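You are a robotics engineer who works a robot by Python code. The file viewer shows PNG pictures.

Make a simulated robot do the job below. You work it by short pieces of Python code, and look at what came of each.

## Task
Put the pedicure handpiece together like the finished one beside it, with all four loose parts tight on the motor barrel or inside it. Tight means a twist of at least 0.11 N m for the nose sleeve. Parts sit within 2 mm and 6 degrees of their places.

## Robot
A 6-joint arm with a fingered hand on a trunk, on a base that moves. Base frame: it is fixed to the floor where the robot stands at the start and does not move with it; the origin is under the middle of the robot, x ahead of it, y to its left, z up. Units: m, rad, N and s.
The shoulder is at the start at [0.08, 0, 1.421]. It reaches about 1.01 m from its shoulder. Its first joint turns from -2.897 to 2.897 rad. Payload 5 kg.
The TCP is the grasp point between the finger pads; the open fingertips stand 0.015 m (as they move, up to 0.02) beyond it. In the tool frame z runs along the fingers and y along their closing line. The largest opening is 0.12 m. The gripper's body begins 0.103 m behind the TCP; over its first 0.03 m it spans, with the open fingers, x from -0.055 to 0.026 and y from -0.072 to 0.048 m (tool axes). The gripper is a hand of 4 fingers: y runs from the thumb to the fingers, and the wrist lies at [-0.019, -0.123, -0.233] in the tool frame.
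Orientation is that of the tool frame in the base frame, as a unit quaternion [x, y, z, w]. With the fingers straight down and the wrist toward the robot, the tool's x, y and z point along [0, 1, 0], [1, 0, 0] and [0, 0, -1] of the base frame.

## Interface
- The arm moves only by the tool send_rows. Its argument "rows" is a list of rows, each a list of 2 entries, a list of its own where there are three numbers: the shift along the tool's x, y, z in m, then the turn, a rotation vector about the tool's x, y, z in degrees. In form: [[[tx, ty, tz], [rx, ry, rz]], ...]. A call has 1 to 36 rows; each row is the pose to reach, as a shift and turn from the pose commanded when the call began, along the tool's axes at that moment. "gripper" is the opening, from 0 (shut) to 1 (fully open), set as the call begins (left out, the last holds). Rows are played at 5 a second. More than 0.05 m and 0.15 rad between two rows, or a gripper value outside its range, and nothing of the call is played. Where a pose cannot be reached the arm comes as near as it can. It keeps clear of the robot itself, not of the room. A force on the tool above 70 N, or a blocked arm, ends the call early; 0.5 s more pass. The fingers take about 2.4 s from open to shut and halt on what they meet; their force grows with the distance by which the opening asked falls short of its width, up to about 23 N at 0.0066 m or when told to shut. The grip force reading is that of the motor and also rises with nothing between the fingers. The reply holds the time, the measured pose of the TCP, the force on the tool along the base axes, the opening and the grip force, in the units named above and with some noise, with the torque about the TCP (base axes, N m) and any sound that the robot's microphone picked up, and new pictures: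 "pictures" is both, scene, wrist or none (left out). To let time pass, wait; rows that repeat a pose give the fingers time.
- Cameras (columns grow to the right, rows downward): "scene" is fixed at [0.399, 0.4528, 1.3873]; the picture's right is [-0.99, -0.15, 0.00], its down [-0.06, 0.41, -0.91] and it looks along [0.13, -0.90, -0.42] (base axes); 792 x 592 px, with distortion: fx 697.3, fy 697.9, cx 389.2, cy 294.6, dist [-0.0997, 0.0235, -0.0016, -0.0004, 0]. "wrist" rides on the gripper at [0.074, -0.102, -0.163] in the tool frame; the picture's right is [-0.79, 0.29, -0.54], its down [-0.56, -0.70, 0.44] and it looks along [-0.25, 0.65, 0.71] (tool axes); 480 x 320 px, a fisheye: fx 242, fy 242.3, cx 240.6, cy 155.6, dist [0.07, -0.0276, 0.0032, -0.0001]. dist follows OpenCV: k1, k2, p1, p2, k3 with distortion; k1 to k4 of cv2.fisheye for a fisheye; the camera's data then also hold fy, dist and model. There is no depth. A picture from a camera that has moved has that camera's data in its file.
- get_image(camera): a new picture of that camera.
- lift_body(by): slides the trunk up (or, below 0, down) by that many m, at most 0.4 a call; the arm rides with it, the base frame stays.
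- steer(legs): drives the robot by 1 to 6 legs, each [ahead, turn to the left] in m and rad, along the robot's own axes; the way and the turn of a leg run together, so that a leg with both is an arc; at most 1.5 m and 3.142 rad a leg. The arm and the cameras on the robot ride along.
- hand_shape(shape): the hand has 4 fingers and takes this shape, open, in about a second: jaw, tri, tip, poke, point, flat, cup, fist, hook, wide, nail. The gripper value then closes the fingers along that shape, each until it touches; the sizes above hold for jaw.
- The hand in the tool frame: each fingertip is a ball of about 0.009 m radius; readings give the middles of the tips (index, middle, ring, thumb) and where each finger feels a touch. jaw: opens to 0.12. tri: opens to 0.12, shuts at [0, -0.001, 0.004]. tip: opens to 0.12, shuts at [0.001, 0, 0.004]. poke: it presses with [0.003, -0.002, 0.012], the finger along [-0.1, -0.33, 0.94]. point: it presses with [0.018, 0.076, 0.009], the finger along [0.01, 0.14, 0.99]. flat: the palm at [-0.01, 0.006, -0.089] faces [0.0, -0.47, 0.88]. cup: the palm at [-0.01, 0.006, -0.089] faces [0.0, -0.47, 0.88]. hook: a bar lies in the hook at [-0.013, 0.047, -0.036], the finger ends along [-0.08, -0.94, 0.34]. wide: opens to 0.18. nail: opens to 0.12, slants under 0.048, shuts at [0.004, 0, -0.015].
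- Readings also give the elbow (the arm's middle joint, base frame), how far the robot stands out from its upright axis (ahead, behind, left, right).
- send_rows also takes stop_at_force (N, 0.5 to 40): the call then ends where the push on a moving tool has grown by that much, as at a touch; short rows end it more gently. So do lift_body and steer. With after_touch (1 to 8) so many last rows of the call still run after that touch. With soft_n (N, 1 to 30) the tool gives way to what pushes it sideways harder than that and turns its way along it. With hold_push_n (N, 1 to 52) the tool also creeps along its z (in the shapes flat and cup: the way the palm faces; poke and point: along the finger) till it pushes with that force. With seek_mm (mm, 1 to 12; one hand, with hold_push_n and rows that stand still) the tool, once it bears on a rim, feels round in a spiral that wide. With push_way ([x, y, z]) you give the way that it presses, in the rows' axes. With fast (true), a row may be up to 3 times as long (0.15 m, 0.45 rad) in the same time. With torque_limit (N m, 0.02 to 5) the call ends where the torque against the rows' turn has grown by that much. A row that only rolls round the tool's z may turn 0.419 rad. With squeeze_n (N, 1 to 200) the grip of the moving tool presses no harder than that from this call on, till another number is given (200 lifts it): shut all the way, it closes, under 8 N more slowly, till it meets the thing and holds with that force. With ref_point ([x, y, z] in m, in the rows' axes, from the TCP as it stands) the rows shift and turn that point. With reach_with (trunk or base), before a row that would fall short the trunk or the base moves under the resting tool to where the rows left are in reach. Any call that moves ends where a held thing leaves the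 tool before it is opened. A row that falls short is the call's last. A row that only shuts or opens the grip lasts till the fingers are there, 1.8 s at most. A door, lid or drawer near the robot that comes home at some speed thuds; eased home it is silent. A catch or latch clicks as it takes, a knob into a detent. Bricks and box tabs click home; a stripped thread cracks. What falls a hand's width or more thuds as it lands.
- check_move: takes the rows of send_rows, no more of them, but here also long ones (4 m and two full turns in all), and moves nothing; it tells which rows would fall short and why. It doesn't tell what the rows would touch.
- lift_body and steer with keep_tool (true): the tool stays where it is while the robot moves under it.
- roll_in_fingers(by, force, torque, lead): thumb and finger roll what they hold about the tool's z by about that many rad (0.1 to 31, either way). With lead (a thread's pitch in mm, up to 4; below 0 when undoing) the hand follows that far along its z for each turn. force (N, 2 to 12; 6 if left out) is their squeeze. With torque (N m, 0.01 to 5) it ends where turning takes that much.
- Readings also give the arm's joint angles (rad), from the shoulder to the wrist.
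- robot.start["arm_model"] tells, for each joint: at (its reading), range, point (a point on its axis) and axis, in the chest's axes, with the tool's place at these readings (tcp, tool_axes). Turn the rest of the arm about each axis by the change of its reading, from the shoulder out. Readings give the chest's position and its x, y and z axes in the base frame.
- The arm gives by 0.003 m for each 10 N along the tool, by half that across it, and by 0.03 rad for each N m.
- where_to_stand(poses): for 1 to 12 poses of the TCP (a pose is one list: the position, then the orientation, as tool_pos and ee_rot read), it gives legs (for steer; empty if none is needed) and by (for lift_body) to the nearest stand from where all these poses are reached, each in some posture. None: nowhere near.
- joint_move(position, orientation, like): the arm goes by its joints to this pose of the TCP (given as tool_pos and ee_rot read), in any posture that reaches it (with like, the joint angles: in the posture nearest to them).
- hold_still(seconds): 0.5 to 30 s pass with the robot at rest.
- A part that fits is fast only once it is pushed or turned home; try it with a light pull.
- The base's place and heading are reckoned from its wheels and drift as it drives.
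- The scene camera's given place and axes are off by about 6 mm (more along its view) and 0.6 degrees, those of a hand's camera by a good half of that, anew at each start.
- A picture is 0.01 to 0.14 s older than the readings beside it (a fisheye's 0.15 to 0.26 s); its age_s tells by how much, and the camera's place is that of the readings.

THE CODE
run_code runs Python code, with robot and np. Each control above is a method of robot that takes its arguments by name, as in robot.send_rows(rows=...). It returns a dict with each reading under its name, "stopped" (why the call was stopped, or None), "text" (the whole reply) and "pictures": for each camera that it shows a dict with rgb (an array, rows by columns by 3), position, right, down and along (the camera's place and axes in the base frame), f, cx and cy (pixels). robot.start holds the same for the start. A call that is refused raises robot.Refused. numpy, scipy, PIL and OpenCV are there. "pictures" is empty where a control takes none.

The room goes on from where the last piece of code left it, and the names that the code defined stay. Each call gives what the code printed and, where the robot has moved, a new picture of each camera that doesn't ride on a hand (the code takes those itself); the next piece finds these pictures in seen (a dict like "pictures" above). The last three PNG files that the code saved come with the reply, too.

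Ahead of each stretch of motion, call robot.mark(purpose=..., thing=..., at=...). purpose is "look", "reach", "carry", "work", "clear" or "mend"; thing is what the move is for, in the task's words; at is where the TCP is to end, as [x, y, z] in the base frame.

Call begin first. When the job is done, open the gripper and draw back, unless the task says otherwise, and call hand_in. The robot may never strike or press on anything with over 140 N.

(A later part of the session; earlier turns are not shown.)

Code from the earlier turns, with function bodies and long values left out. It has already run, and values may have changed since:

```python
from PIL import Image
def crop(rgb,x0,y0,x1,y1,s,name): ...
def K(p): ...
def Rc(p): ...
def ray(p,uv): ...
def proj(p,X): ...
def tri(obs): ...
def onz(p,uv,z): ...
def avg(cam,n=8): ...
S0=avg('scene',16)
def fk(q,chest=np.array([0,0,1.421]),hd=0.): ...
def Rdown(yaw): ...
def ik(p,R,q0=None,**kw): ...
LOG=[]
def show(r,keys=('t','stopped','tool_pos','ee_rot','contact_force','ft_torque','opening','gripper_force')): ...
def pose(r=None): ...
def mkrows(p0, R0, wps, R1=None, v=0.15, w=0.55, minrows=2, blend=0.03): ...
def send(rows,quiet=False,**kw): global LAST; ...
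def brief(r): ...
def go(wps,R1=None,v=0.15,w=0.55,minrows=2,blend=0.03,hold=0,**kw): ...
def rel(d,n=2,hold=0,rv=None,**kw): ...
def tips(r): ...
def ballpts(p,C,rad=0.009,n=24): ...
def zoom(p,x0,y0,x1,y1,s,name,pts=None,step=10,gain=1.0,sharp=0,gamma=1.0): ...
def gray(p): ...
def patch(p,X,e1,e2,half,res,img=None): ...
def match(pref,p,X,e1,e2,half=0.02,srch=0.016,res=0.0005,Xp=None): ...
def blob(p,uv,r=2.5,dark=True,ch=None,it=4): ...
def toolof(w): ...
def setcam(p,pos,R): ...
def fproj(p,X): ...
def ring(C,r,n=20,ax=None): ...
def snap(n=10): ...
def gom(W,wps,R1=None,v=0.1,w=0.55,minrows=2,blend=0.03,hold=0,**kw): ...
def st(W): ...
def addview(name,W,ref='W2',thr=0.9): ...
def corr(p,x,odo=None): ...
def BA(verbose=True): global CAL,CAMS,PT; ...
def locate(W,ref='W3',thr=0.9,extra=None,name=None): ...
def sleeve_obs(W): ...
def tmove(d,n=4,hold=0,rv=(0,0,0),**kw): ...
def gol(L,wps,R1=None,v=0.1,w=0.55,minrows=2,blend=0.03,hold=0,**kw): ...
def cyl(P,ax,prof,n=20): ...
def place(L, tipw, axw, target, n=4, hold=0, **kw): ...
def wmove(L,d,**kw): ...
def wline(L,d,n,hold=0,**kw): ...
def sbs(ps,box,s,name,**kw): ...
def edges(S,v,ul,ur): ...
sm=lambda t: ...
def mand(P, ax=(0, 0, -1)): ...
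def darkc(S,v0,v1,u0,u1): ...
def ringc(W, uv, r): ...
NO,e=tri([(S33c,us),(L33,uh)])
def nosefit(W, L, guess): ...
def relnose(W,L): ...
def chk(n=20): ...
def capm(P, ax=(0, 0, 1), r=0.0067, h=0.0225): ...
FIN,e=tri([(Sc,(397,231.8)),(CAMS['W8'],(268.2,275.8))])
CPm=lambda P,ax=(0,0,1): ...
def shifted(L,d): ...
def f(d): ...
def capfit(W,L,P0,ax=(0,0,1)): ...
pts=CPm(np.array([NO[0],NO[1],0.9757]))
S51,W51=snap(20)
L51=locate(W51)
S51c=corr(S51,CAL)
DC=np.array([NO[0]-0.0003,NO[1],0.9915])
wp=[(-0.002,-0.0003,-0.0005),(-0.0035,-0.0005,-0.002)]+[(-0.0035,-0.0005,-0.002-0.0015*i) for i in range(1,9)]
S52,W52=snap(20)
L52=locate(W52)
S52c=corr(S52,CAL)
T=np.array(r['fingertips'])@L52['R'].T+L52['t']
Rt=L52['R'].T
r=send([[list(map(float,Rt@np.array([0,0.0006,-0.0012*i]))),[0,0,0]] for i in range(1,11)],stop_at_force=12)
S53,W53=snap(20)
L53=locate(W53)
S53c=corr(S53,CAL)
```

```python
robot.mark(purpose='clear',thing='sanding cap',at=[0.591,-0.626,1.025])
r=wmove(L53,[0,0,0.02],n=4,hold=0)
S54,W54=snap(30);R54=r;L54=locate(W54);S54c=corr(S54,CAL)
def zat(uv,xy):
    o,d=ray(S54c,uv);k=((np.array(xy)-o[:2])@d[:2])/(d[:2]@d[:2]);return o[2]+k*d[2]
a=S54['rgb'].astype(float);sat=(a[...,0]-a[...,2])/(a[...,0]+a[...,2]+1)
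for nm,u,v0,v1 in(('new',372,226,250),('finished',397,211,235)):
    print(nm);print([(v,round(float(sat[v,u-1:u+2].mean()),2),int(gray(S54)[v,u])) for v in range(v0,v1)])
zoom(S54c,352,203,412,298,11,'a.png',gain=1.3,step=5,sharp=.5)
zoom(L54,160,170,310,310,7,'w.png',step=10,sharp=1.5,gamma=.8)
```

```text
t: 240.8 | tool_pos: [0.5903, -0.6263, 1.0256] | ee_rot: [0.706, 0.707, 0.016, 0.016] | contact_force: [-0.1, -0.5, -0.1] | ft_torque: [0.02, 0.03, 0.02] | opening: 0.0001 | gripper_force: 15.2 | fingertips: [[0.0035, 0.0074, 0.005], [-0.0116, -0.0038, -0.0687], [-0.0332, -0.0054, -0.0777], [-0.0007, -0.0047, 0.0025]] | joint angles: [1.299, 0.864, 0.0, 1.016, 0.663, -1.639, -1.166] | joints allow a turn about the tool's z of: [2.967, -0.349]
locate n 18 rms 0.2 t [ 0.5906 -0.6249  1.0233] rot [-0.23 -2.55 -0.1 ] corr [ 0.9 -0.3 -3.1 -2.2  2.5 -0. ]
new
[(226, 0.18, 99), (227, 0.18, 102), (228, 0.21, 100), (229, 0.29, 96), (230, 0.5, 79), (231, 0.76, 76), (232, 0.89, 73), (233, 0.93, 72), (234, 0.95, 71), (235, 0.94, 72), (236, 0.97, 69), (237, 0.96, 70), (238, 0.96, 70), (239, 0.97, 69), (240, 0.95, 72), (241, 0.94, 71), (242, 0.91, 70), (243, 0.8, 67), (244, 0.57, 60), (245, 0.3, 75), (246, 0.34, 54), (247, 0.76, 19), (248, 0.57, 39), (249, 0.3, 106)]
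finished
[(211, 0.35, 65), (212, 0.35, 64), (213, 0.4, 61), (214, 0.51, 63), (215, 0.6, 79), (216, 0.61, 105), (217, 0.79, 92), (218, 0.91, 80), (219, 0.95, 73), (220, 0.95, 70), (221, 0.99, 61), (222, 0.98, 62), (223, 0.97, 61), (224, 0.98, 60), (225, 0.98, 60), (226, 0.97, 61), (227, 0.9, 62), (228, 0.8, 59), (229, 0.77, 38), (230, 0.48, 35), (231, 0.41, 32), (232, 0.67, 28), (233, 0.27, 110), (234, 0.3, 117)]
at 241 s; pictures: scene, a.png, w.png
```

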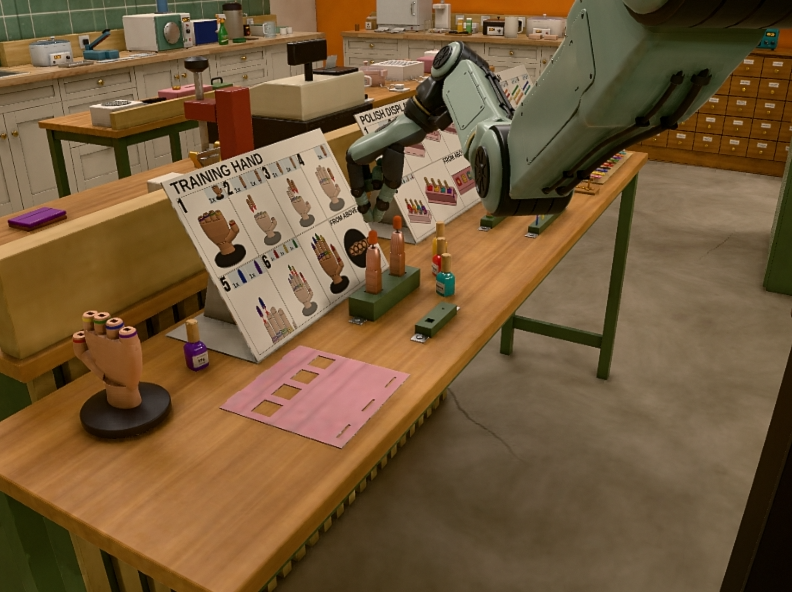

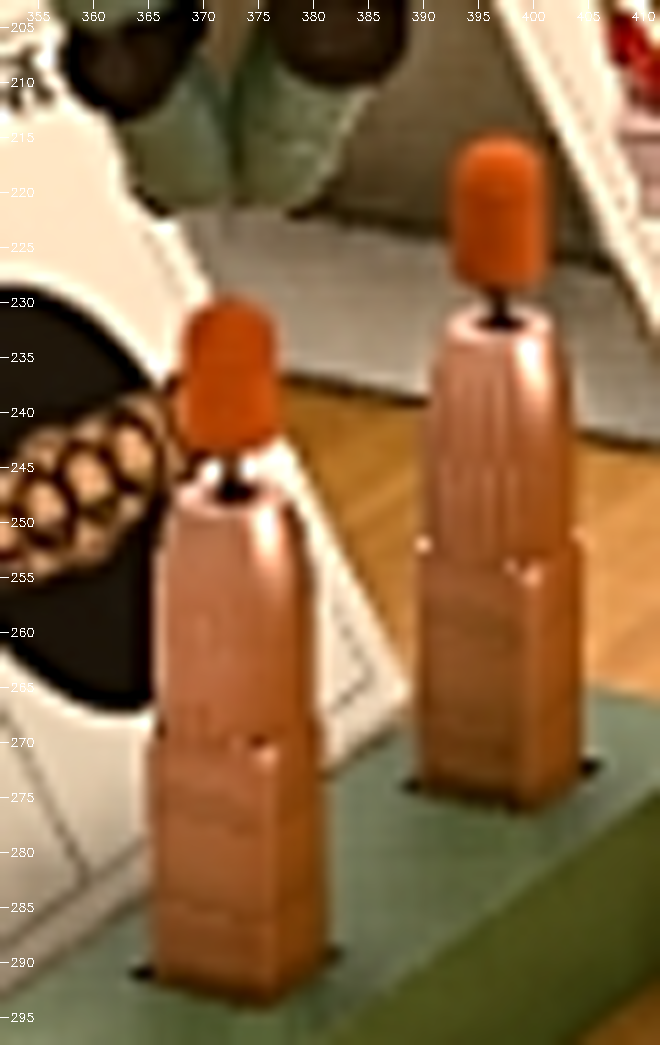

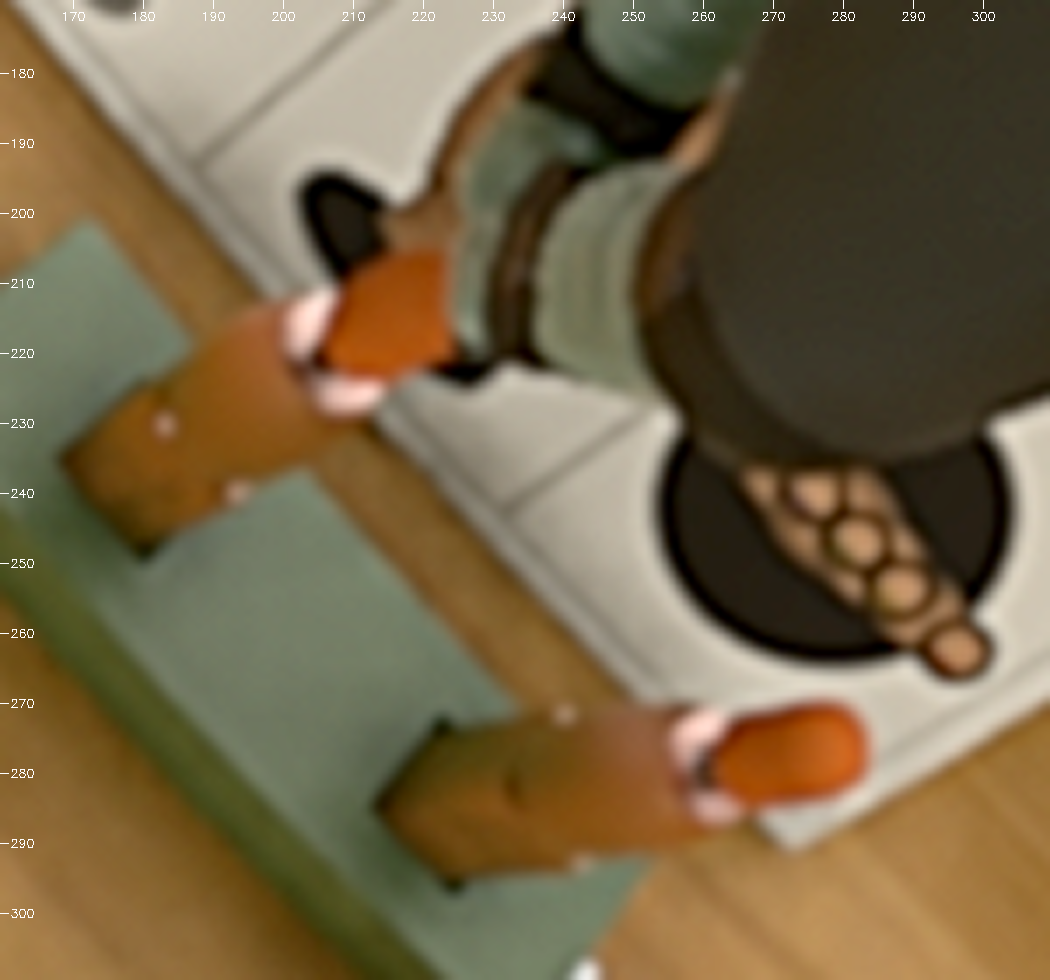

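```python
for nm,xy,u,vs in(('new',NO[:2],372.4,(229.7,243.8,247.3,271.0,293.7)),('finished',FIN[:2],397,(214.8,228.8,231.8,254.7,276.2))):
    zs=np.array([zat((u,v),xy) for v in vs]);print(nm,'cap top, cap mouth, nose, shoulder, pocket (mm over shoulder):',((zs-zs[3])*1000).round(1))
print([l['text'].split('heard: ')[1].split('\n')[0] for l in LOG if 'heard' in l['text']])
```

```text
new cap top, cap mouth, nose, shoulder, pocket (mm over shoulder): [ 75.1  49.9  43.5   0.  -43. ]
finished cap top, cap mouth, nose, shoulder, pocket (mm over shoulder): [ 75.9  49.7  44.    0.  -42.5]
['snap', 'snap']
at 241 s; pictures: none, as the robot has not moved
```

```python
robot.mark(purpose='clear',thing='assembled pedicure handpiece',at=[0.48,-0.60,1.10])
t=L54['t']+[0,0,0.002]
r=send(mkrows(t,L54['R'],[[t[0]-0.01,t[1],1.075],[0.48,-0.60,1.10]],Rdown(-8),v=0.13,blend=0.04),gripper=1.0)
S55=avg('scene',16)
sbs([S0,S55],(335,200,475,370),6,'a.png',gain=1.25,step=20,sharp=.5)
dd=np.abs(S55['rgb'].astype(float)/S55['rgb'][400:,:300].mean()-S0['rgb'].astype(float)/S0['rgb'][400:,:300].mean()).sum(2)
Image.fromarray(np.clip(dd*200,0,255).astype(np.uint8)).resize((1188,888)).save('b.png')
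```

```text
t: 243.0 | tool_pos: [0.4788, -0.6019, 1.1] | ee_rot: [0.754, 0.657, 0.001, 0.0] | contact_force: [-0.8, 0.5, 0.0] | ft_torque: [0.01, -0.01, 0.03] | opening: 0.1095 | gripper_force: 0.1 | fingertips: [[0.0001, 0.0679, 0.0028], [-0.0105, -0.0041, -0.0554], [-0.0329, -0.0095, -0.0658], [-0.0003, -0.0706, 0.0024]] | joint angles: [1.443, 0.784, 0.0, 1.431, 0.668, -1.927, -0.965] | joints allow a turn about the tool's z of: [2.269, -0.175]
at 246 s; pictures: scene, a.png, b.png
```

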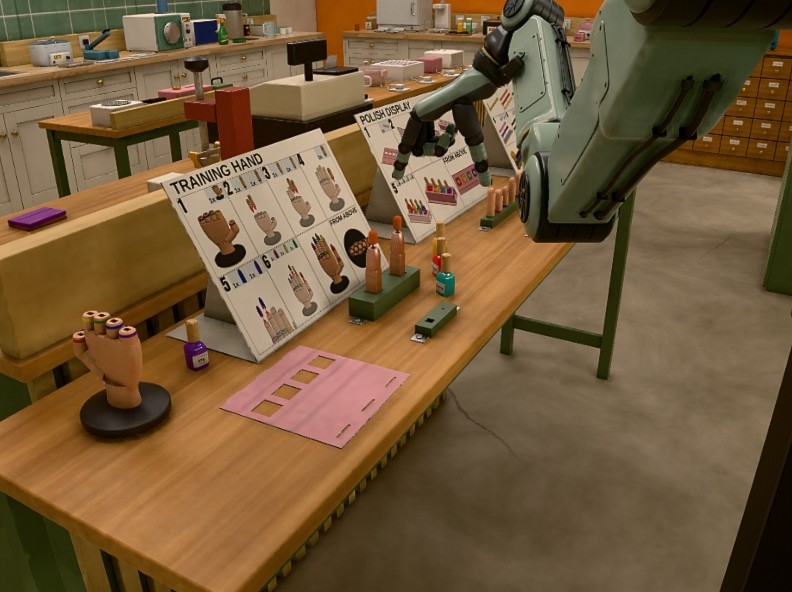

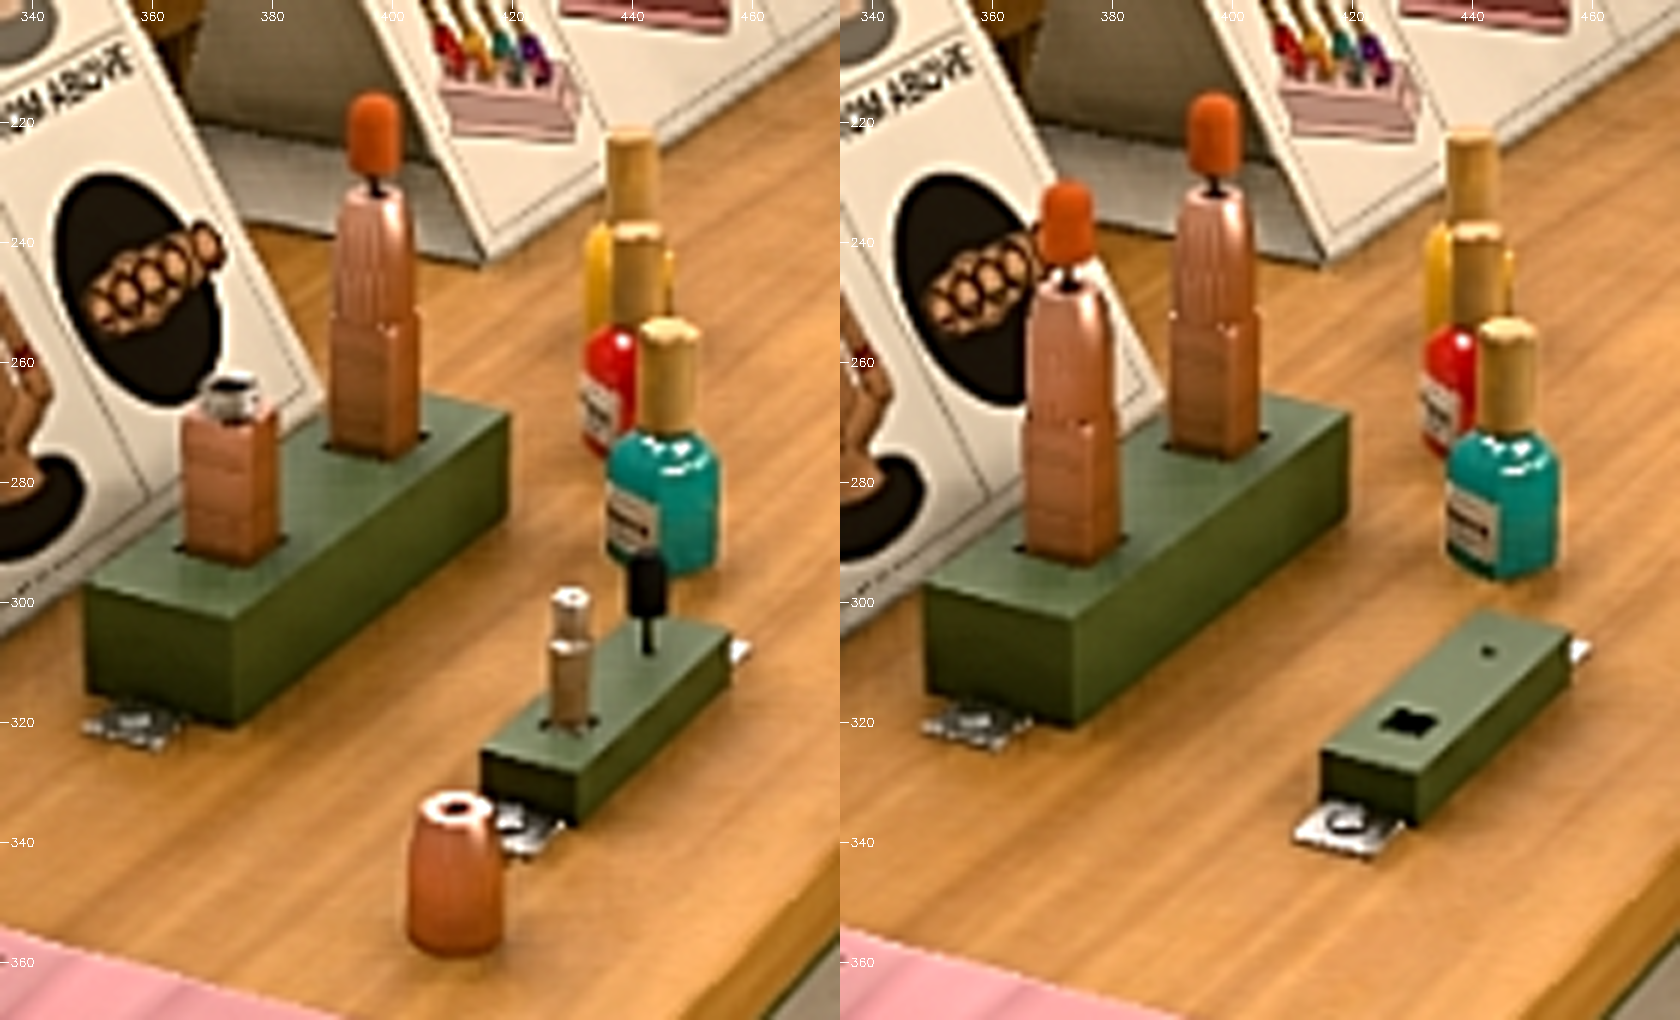

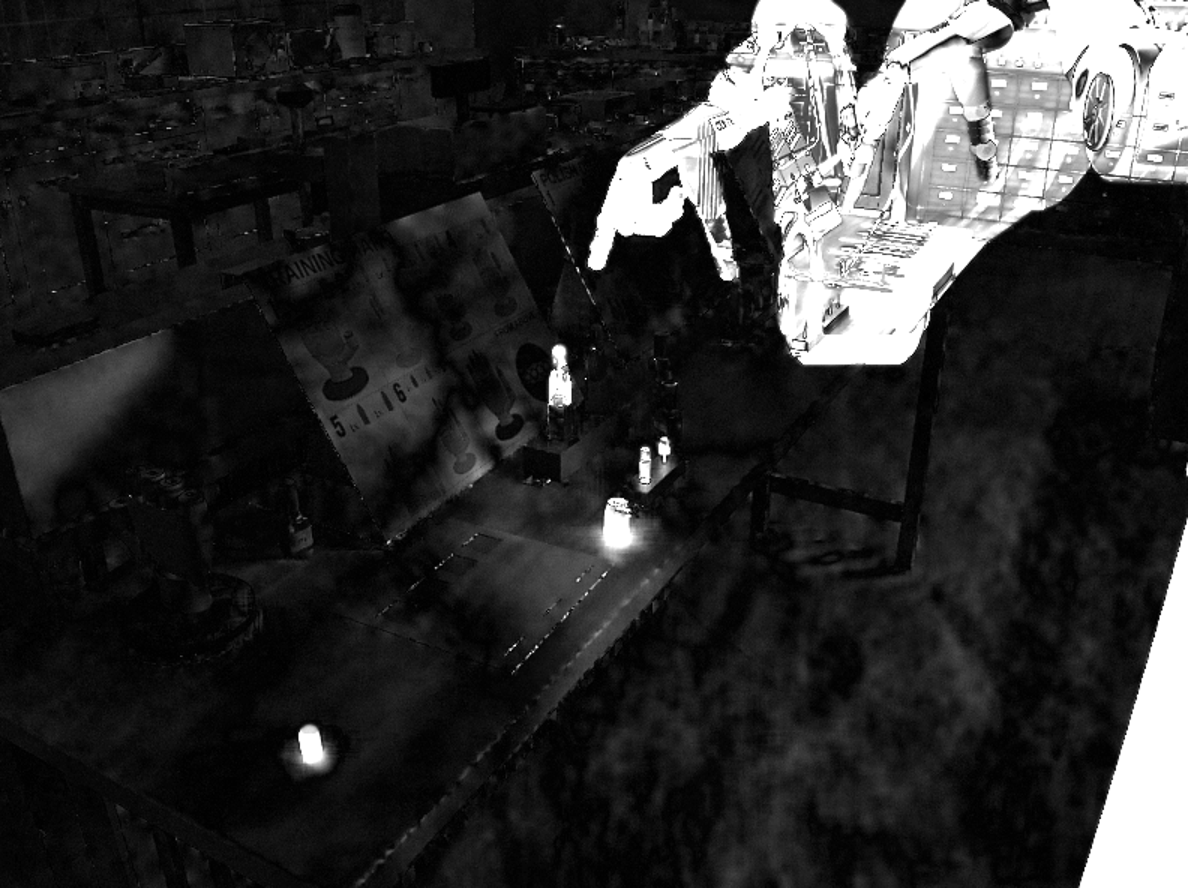

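Request:
hand_in()

```text
Handed in.
```

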